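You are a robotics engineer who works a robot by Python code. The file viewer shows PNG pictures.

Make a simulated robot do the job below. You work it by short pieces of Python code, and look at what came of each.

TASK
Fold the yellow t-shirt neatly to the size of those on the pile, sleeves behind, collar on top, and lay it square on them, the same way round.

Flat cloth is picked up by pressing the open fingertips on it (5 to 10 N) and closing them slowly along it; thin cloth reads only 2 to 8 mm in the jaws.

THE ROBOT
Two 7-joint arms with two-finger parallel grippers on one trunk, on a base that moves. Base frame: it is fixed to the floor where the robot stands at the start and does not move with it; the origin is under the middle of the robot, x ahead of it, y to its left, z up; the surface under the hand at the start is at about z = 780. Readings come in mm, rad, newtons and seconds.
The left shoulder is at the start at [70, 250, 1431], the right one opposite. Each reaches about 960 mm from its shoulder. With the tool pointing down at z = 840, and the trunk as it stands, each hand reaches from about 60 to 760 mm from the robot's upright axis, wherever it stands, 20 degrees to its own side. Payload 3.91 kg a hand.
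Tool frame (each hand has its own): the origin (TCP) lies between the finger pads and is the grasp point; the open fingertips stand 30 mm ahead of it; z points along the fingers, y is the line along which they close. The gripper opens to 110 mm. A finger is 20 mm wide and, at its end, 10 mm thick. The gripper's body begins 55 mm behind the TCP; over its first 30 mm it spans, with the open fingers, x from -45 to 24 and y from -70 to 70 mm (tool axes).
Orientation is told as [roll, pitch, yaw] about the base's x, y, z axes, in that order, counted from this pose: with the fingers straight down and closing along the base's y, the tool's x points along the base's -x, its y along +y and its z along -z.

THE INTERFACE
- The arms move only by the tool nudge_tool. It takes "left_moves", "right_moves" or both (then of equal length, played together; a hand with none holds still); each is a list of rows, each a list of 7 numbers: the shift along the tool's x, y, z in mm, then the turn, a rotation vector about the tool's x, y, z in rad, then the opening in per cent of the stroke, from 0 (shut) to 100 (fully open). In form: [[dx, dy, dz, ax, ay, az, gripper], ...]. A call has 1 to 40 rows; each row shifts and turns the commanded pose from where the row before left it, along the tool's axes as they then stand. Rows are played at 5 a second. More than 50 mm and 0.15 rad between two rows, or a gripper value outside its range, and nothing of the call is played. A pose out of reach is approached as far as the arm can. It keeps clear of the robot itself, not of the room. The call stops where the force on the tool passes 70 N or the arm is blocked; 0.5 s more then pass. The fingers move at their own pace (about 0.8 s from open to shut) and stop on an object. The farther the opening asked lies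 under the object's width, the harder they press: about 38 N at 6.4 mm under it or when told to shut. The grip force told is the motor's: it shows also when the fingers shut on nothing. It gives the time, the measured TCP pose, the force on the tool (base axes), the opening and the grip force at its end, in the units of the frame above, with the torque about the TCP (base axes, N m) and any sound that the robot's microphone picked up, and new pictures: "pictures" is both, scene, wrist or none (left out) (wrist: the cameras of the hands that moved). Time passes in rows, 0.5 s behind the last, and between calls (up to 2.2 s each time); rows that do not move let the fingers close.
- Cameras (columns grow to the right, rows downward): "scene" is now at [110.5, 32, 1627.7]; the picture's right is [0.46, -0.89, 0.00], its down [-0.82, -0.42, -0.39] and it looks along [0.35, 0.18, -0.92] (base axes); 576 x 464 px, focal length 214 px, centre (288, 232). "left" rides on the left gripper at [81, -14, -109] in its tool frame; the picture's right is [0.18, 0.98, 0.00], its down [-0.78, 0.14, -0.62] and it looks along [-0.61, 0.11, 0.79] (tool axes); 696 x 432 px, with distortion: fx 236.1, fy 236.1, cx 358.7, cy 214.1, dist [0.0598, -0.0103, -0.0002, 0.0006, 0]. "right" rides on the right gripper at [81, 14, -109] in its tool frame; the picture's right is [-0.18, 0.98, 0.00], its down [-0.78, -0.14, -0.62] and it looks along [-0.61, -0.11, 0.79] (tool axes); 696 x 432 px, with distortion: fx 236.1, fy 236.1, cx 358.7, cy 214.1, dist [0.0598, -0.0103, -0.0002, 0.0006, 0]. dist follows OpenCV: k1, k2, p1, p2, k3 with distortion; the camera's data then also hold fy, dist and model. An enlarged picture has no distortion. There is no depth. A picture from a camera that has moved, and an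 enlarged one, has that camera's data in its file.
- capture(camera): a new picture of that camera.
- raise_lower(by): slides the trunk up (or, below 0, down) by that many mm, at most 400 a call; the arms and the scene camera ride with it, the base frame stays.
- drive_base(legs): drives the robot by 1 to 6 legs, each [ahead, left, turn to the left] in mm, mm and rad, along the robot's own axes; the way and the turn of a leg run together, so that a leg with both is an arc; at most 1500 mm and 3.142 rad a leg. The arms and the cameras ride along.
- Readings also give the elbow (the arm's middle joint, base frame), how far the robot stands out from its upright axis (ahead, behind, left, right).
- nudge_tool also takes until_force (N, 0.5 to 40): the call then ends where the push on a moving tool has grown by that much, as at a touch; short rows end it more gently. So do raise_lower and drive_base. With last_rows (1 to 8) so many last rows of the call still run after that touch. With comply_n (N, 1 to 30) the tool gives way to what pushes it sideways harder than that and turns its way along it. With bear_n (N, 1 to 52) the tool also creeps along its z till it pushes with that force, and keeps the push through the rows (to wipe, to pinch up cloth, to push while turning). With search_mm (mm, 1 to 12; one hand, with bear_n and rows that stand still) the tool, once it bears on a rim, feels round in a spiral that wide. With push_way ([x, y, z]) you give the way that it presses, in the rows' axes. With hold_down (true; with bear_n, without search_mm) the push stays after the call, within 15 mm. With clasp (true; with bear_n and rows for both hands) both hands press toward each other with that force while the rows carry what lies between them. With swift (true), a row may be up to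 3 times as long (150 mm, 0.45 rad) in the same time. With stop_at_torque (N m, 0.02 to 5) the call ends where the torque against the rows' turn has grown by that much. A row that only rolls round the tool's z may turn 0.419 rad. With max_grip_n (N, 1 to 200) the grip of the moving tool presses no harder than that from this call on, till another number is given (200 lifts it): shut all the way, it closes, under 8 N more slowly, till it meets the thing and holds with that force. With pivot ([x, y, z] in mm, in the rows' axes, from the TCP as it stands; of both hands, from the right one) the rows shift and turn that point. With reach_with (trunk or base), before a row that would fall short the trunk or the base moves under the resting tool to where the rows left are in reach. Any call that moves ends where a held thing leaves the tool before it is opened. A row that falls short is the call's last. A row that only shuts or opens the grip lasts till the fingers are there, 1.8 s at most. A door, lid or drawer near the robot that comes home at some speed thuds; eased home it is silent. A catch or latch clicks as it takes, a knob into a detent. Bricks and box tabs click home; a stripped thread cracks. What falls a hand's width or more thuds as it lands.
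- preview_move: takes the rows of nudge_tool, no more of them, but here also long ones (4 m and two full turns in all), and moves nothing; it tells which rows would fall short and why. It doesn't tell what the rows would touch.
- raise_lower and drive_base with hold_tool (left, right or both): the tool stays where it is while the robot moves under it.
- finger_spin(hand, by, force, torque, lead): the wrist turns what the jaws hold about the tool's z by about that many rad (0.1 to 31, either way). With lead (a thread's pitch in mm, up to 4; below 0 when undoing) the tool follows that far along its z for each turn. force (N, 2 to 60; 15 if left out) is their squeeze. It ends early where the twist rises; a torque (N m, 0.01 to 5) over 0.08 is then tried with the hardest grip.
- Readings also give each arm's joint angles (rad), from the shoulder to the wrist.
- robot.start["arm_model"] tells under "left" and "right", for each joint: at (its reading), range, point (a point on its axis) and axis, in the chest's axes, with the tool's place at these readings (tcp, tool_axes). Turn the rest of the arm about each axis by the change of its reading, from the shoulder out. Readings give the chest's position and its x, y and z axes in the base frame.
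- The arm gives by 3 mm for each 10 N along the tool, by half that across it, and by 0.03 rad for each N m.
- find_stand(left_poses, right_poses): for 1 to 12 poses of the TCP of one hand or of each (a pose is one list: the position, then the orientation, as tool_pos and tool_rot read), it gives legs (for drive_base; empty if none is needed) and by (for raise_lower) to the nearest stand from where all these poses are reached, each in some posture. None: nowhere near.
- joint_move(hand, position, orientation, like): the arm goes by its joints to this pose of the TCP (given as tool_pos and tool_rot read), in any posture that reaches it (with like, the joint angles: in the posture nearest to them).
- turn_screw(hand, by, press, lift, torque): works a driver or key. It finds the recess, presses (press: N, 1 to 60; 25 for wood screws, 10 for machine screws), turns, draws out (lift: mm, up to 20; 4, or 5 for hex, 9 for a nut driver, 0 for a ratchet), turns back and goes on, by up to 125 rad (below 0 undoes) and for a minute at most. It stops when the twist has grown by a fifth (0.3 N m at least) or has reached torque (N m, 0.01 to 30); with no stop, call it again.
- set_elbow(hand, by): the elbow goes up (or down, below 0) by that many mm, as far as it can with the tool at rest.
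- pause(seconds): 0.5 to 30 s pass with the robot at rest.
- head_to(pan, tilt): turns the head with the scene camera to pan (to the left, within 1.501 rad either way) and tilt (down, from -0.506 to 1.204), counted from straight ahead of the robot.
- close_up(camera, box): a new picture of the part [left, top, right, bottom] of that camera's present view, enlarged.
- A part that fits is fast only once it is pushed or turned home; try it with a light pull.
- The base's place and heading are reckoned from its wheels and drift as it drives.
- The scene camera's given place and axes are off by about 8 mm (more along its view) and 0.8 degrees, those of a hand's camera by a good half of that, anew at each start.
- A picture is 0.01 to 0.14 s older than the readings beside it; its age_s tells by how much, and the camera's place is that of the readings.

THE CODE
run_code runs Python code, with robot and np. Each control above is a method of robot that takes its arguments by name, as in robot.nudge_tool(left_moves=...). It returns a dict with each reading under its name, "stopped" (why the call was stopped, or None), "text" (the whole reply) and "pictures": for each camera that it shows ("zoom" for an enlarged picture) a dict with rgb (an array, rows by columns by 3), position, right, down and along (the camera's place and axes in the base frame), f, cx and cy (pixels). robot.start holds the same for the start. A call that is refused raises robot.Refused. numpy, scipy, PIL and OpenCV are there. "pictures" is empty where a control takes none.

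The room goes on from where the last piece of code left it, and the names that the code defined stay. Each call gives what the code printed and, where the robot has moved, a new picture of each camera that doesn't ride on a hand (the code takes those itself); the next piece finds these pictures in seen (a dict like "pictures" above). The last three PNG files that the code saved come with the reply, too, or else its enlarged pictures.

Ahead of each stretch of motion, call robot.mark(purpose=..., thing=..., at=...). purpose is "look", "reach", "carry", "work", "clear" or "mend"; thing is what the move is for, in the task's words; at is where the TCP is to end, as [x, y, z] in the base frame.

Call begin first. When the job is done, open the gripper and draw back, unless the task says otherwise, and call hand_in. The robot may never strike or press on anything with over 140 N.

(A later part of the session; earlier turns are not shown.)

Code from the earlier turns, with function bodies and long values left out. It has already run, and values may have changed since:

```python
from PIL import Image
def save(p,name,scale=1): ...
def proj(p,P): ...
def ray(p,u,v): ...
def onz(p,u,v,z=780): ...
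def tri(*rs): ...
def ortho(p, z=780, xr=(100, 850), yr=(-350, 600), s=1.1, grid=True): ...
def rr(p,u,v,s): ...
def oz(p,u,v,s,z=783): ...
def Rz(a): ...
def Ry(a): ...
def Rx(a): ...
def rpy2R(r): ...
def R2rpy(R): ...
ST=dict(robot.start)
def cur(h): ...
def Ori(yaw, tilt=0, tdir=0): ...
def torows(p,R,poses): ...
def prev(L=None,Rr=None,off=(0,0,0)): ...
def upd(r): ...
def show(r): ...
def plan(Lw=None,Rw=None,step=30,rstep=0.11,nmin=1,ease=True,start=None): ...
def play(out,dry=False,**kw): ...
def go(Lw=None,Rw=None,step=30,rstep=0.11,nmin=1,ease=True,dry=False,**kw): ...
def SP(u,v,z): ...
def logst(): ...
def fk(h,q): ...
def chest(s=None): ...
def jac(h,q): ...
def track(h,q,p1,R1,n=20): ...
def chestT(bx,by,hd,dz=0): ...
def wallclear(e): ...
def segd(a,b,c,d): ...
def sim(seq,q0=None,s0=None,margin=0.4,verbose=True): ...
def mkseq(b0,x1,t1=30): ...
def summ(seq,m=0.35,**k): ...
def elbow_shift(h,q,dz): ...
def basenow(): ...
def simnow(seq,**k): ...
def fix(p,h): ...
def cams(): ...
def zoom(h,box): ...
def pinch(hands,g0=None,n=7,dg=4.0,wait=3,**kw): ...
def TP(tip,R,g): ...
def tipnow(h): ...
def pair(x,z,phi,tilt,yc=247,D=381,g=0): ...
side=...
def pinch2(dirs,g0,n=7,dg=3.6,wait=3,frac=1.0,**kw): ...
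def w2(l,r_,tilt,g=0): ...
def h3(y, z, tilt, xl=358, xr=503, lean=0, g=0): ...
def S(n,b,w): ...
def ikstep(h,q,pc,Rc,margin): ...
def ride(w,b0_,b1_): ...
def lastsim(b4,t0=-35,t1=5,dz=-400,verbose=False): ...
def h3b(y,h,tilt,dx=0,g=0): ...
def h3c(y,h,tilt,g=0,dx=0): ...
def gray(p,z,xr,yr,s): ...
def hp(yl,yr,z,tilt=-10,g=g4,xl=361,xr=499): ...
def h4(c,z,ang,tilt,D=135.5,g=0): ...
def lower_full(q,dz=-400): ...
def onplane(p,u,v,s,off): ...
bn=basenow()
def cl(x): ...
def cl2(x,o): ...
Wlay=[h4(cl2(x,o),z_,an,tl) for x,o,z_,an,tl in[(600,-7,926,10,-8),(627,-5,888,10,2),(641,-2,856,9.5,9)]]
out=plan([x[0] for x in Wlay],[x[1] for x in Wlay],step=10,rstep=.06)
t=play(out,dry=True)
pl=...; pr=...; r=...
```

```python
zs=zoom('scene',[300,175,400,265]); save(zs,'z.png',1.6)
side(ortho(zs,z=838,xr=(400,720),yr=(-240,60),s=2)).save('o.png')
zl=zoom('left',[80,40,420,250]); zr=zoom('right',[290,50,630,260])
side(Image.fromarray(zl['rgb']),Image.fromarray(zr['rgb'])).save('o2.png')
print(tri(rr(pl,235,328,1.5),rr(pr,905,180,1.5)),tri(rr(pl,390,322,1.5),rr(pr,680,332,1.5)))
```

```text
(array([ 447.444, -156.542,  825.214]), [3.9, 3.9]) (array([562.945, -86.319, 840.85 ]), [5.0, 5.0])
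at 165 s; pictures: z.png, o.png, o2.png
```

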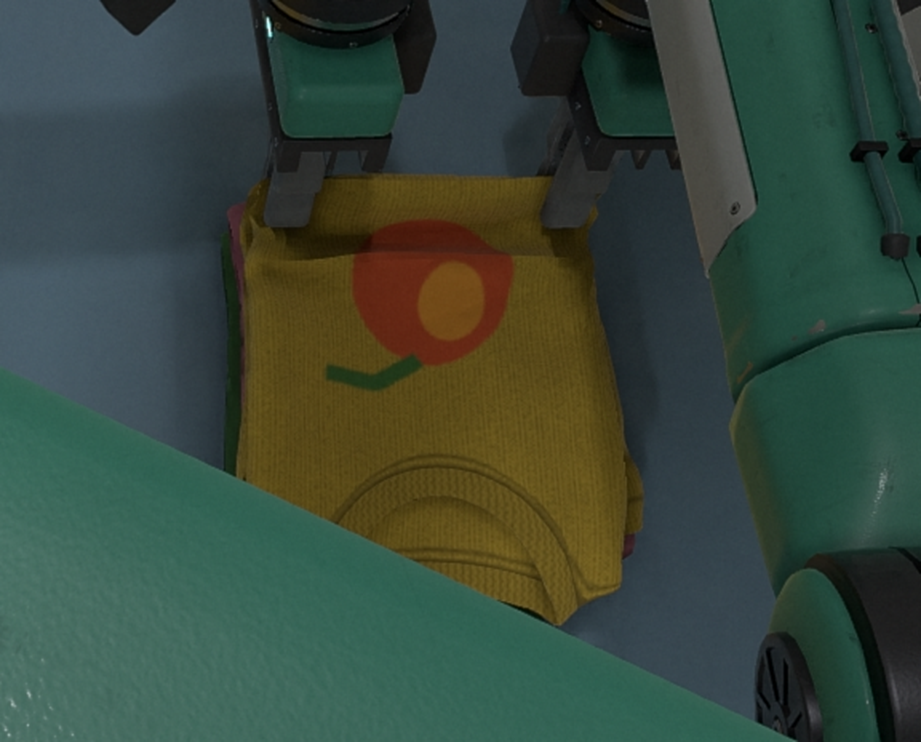

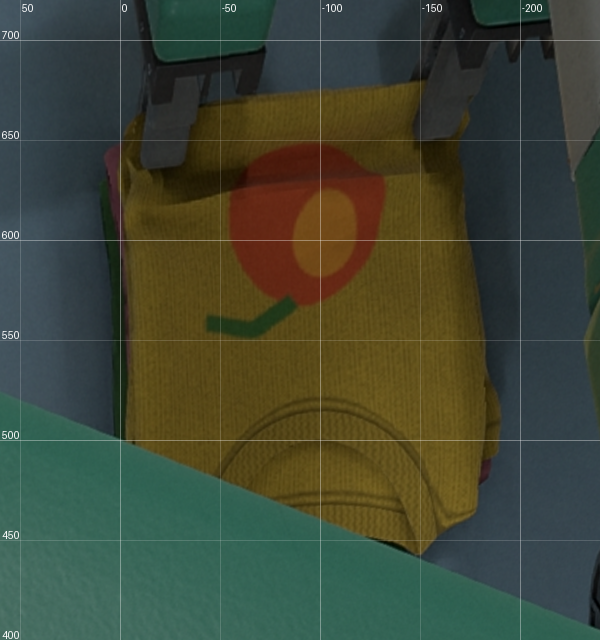

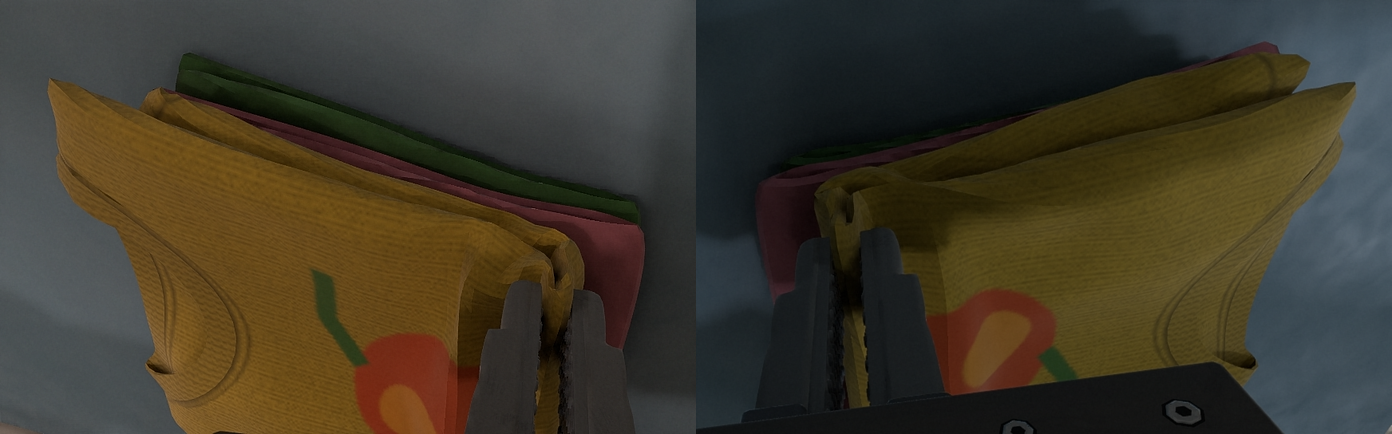

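```python
Wa=[h4(cl2(648,0),851,8.5,10),h4(cl2(653,0),844,8,11)]
Wb=[h4(cl2(666,0),847,8,7,g=34)]
Wc=[h4(cl2(672,0),872,8,2,g=36),h4(cl2(672,0),915,8,-12,g=40)]
simnow([S('l%d'%i,bn,x) for i,x in enumerate(Wa+Wb+Wc)],margin=.25)
al=Wa+Wb+Wc
t=go([x[0] for x in al],[x[1] for x in al],step=8,rstep=.06,dry=True)
if 'every row' in t:
    robot.mark(purpose='carry',thing='set the fold of the yellow t-shirt down on the pile',at=list(Wa[-1][1][0]))
    r=go([x[0] for x in Wa],[x[1] for x in Wa],step=5,rstep=.05)
    robot.mark(purpose='clear',thing='let go of the yellow t-shirt',at=list(Wc[-1][1][0]))
    r=go([x[0] for x in Wb],[x[1] for x in Wb],nmin=5,ease=False,pictures='wrist'); logst()
    zl=zoom('left',[200,80,460,250]); zr=zoom('right',[260,80,520,250])
    side(Image.fromarray(zl['rgb']),Image.fromarray(zr['rgb'])).save('o2.png')
    zs=zoom('scene',[300,175,400,265]); save(zs,'z.png',1.6)
```

```text
l0        wall    89 arms  136 err   0   0 eR [ 336. -185. 1148.] eL [ 550.  312. 1197.]
      qL [ 1.02  0.36 -1.53  1.18  1.32 -1.27 -0.26] qR [ 0.84 -0.18 -0.63  0.59  0.35 -1.58 -1.55]
l1        wall    88 arms  136 err   0   0 eR [ 352. -183. 1169.] eL [ 548.  306. 1195.]
      qL [ 1.01  0.35 -1.53  1.13  1.34 -1.27 -0.31] qR [ 0.91 -0.2  -0.75  0.45  0.48 -1.51 -1.54]
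l2        wall    79 arms  136 err   0   0 eR [ 349. -194. 1166.] eL [ 551.  308. 1200.]
      qL [ 1.03  0.35 -1.55  1.15  1.29 -1.25 -0.28] qR [ 0.91 -0.16 -0.82  0.51  0.56 -1.46 -1.5 ]
l3        wall    56 arms  136 err   0   0 eR [ 330. -219. 1147.] eL [ 559.  318. 1214.]
      qL [ 1.06  0.39 -1.57  1.26  1.21 -1.26 -0.18] qR [ 0.86 -0.09 -0.82  0.74  0.55 -1.5  -1.44]
l4        wall    18 arms  136 err   0   0 eR [ 282. -261. 1110.] eL [ 569.  331. 1237.]
      qL [ 1.13  0.43 -1.64  1.48  0.97 -1.32  0.08] qR [ 0.74  0.06 -0.8   1.15  0.5  -1.47 -1.35]
15 rows: every row is in reach
stopped: None t 167.6
left [649.6 -15.8 873.4] [-11.1  -0.1 -84.2] F [0.1, -0.8, 0.5] w 7.7 gf 12.6
right [ 668.5 -148.9  873.6] [10.9  0.7 95.7] F [-0.7, 0.5, 0.9] w 7.3 gf 7.8
   left joints allow a turn about the tool's z of: [2.618, -2.618]
   right joints allow a turn about the tool's z of: [2.094, -1.396]
   trunk travel left (down, up): [-830.0, 110.0]
   robot x, y, heading: [49.6, 105.8, -0.367]
   stops so far: 1
stopped: None t 169.8
left [659.4 -14.7 876.9] [ -6.8  -0.6 -83.8] F [-0.1, 0.3, -0.1] w 37.7 gf 0.1
right [ 678.4 -149.3  876. ] [ 7.2  0.1 95.3] F [-0.1, 0.0, -0.1] w 37.4 gf 0.0
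   left joints allow a turn about the tool's z of: [2.793, -3.316]
   right joints allow a turn about the tool's z of: [1.745, -1.571]
   trunk travel left (down, up): [-830.0, 110.0]
   robot x, y, heading: [49.6, 105.8, -0.367]
   stops so far: 1
at 170 s; pictures: scene, o2.png, z.png
```

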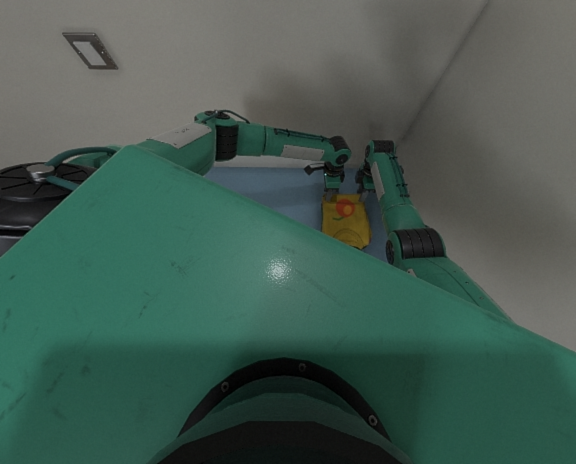

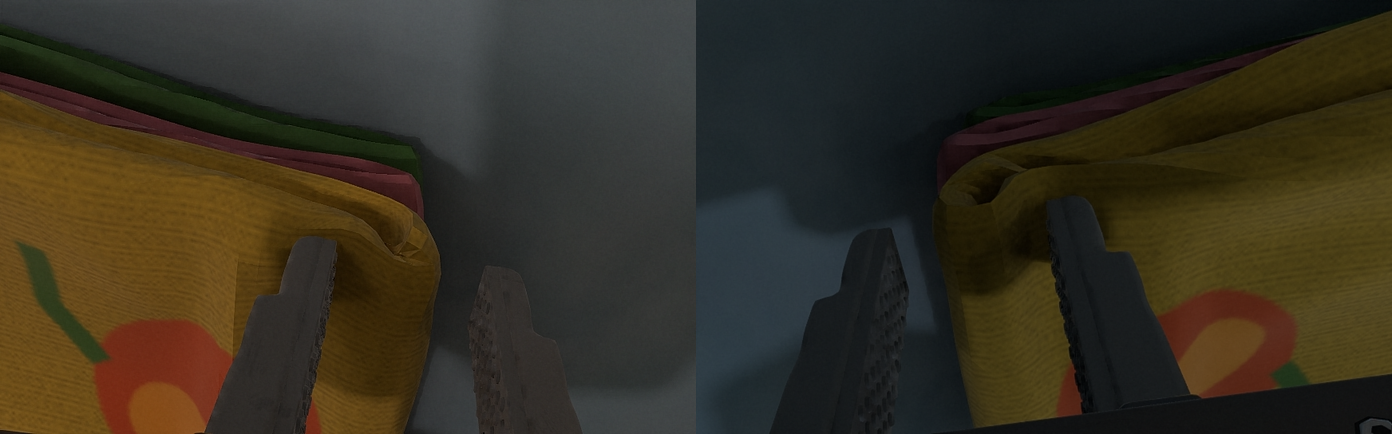

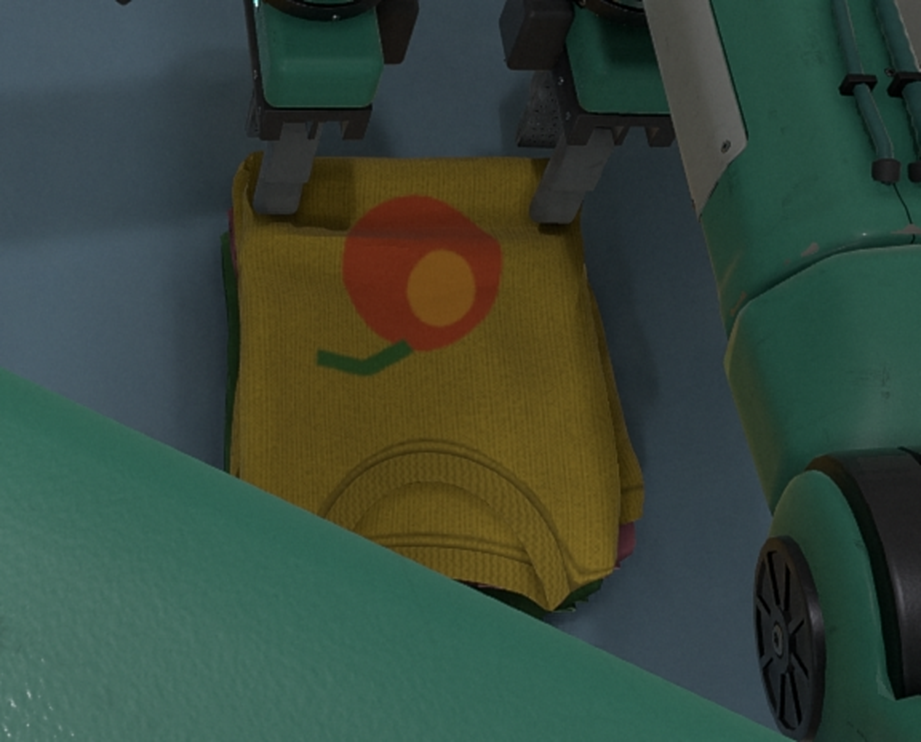

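```python
robot.mark(purpose='clear',thing='hands up off the yellow t-shirt',at=[678,-149,981])
r=upd(robot.raise_lower(by=104)); show(r); logst()
print(ST['right_elbow'],wallclear(ST['right_elbow']),ST['right_joint angles'])
pl,pr=cams()
zl=zoom('left',[130,60,420,270]); zr=zoom('right',[290,50,580,260])
side(Image.fromarray(zl['rgb']),Image.fromarray(zr['rgb'])).save('o2.png')
side(ortho(pl,z=840,xr=(400,720),yr=(-240,60),s=2),ortho(pr,z=840,xr=(400,720),yr=(-240,60),s=2)).save('o.png')
zs=zoom('scene',[295,180,395,270]); save(zs,'z.png',1.6)
```

```text
stopped: None t 171.6
left [660.3 -14.4 979.7] [ -6.8  -0.6 -83.8] F [0.1, 0.1, 0.2] w 37.7 gf 0.0
right [ 678.8 -148.8  979.1] [ 7.2  0.1 95.3] F [-0.2, -0.5, 0.2] w 37.4 gf 0.1
   trunk travel left (down, up): [-934.0, 6.0]
   robot x, y, heading: [49.6, 105.8, -0.367]
   stops so far: 1
[334.9, -169.9, 1244.0] 103.951 [0.81, -0.218, -0.466, 0.611, 0.19, -1.548, -1.585]
at 172 s; pictures: scene, o2.png, o.png, z.png
```

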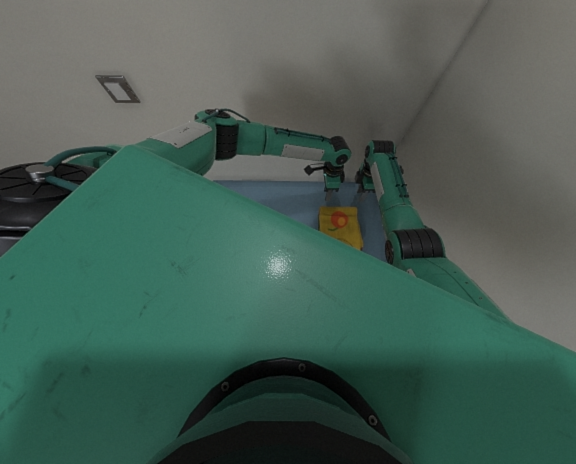

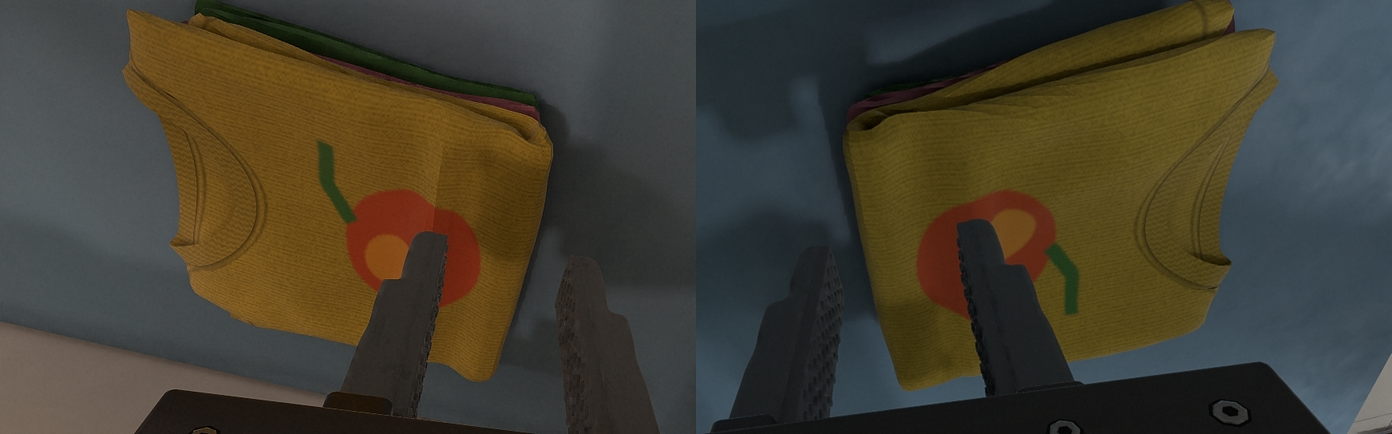

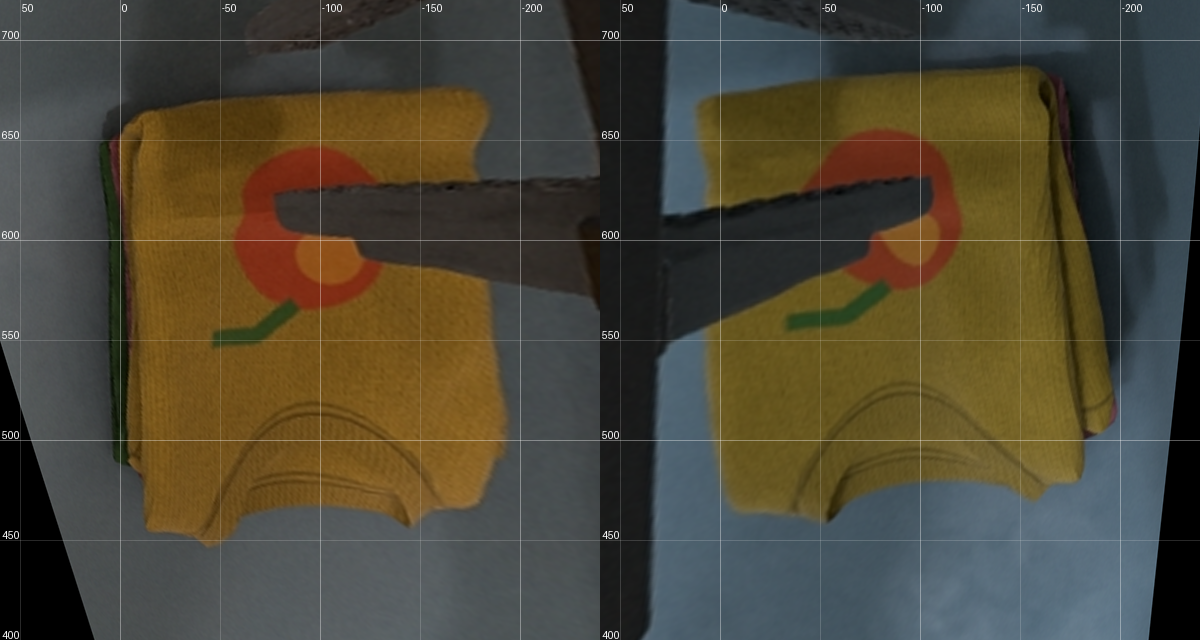

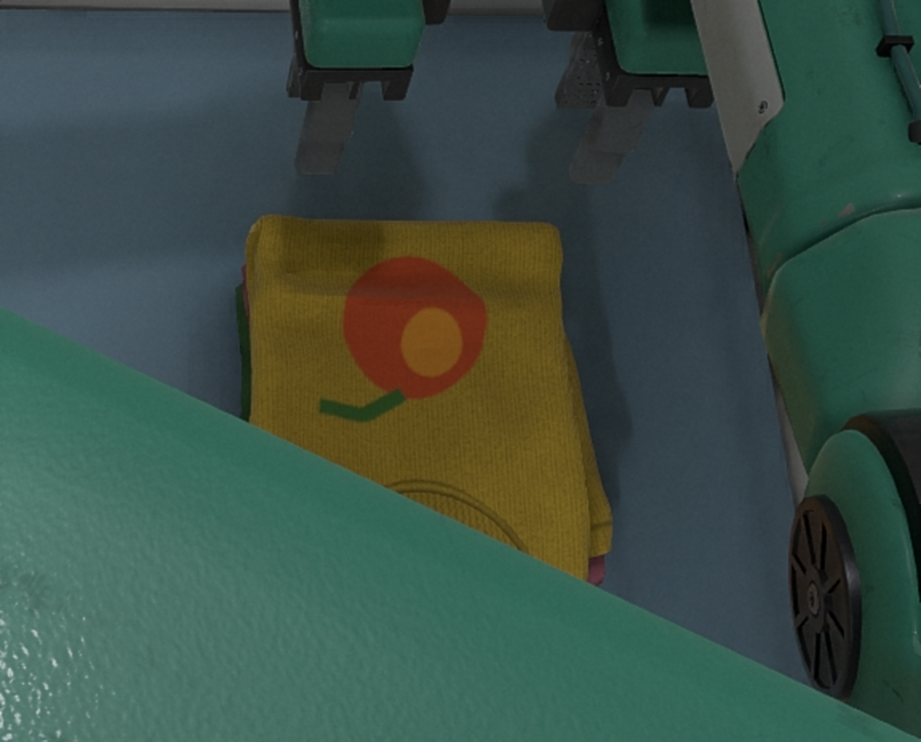

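```python
robot.mark(purpose='clear',thing='hands away from the pile',at=[600,130,1010])
r=upd(robot.drive_base(legs=[[-70,30,0.33]])); print(r['stopped'],ST['robot x, y, heading'])
bn=basenow()
def back(h):
    p,R=cur(h); return (p+[-70,0,35],Ry(np.radians(-15))@R,100)
Lw,Rw=[back('left')],[back('right')]
s_=summ([('b',bn,Lw[0][:2],Rw[0][:2])],s0=(bn,cur('left'),cur('right')),m=.25); print(s_)
t=go(Lw,Rw,step=18,dry=True)
if 'every row' in t and int(s_.split()[1].split('/')[0])>60:
    r=go(Lw,Rw,step=18)
zs=zoom('scene',[330,175,450,285]); save(zs,'z.png',1.6)
ortho(zs,z=845,xr=(400,720),yr=(-240,60),s=2).save('o.png')
pl,pr=cams(); save(pl,'l.png',1.5)
```

```text
None [-9.8, 146.5, -0.037]
b 204/0,0
7 rows: every row is in reach
stopped: None t 175.7
left [ 535.9  233.8 1015.9] [  6.6  -7.  -65.3] F [-0.2, 0.3, -0.2] w 109.7 gf 0.1
right [ 596.6  111.8 1014.9] [ -6.6   6.1 113.6] F [0.0, -0.4, 0.1] w 110.0 gf 0.0
   left joints allow a turn about the tool's z of: [2.967, -2.443]
   right joints allow a turn about the tool's z of: [0.524, -2.094]
   trunk travel left (down, up): [-934.0, 6.0]
   robot x, y, heading: [-9.7, 146.4, -0.037]
   stops so far: 1
at 176 s; pictures: scene, z.png, o.png, l.png
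```

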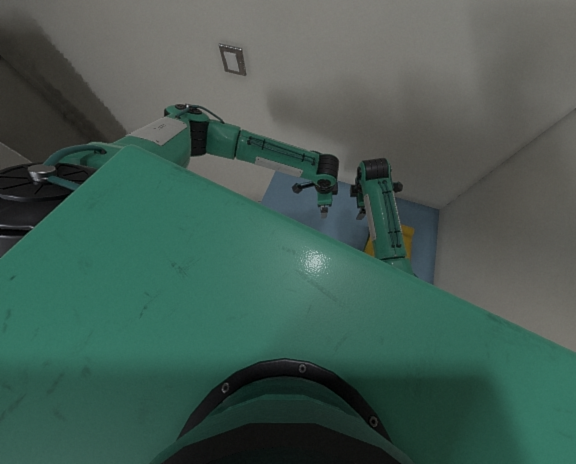

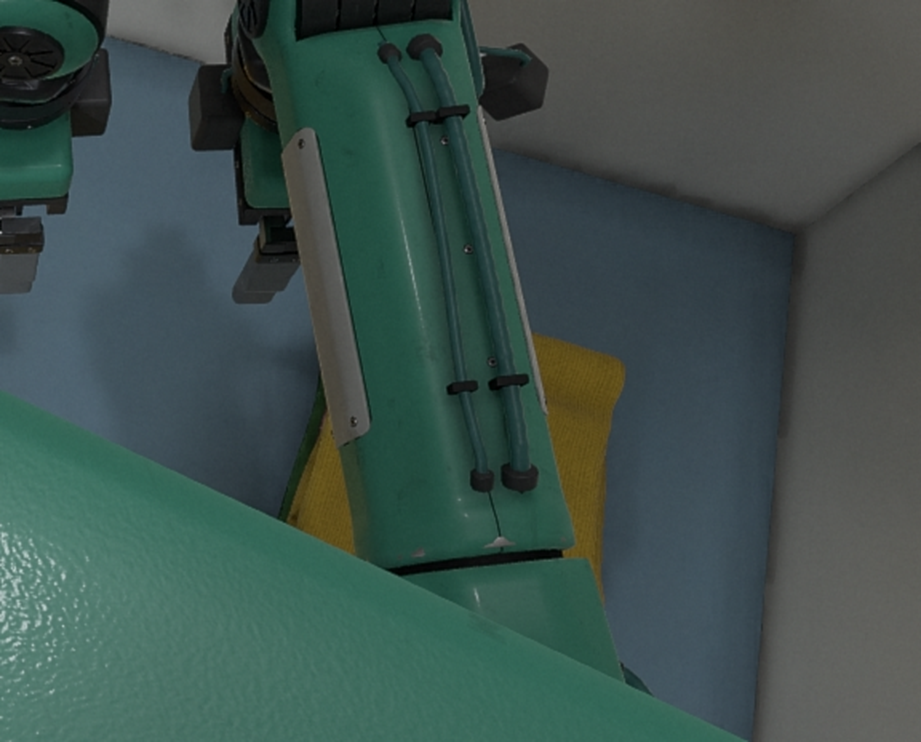

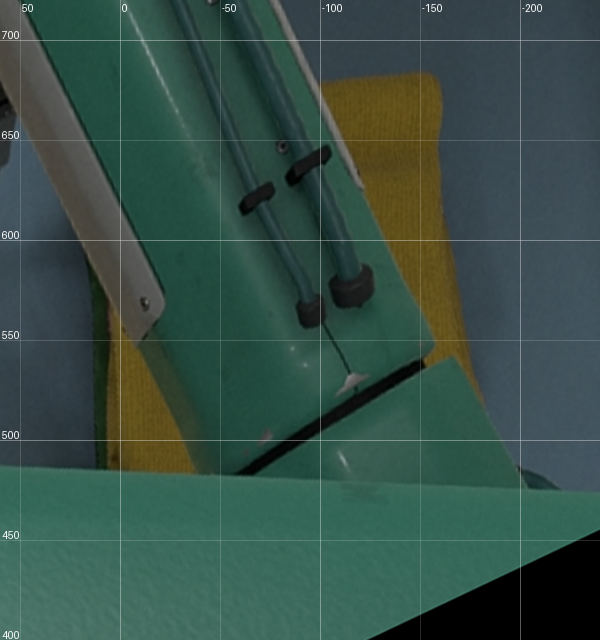

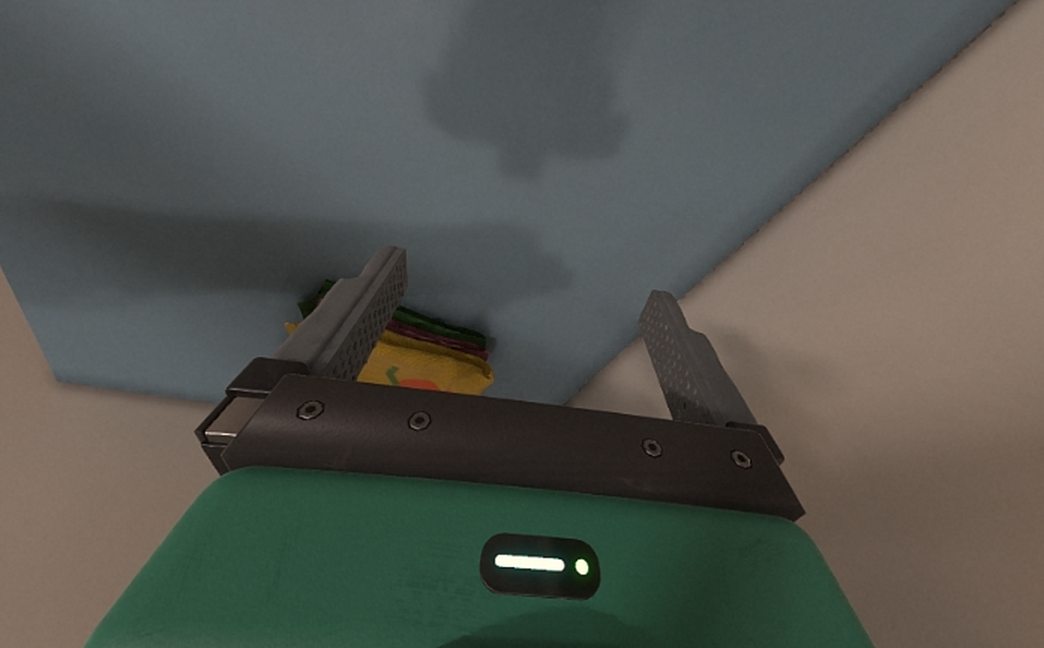

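Request:
hand_in()

```text
Handed in.
```

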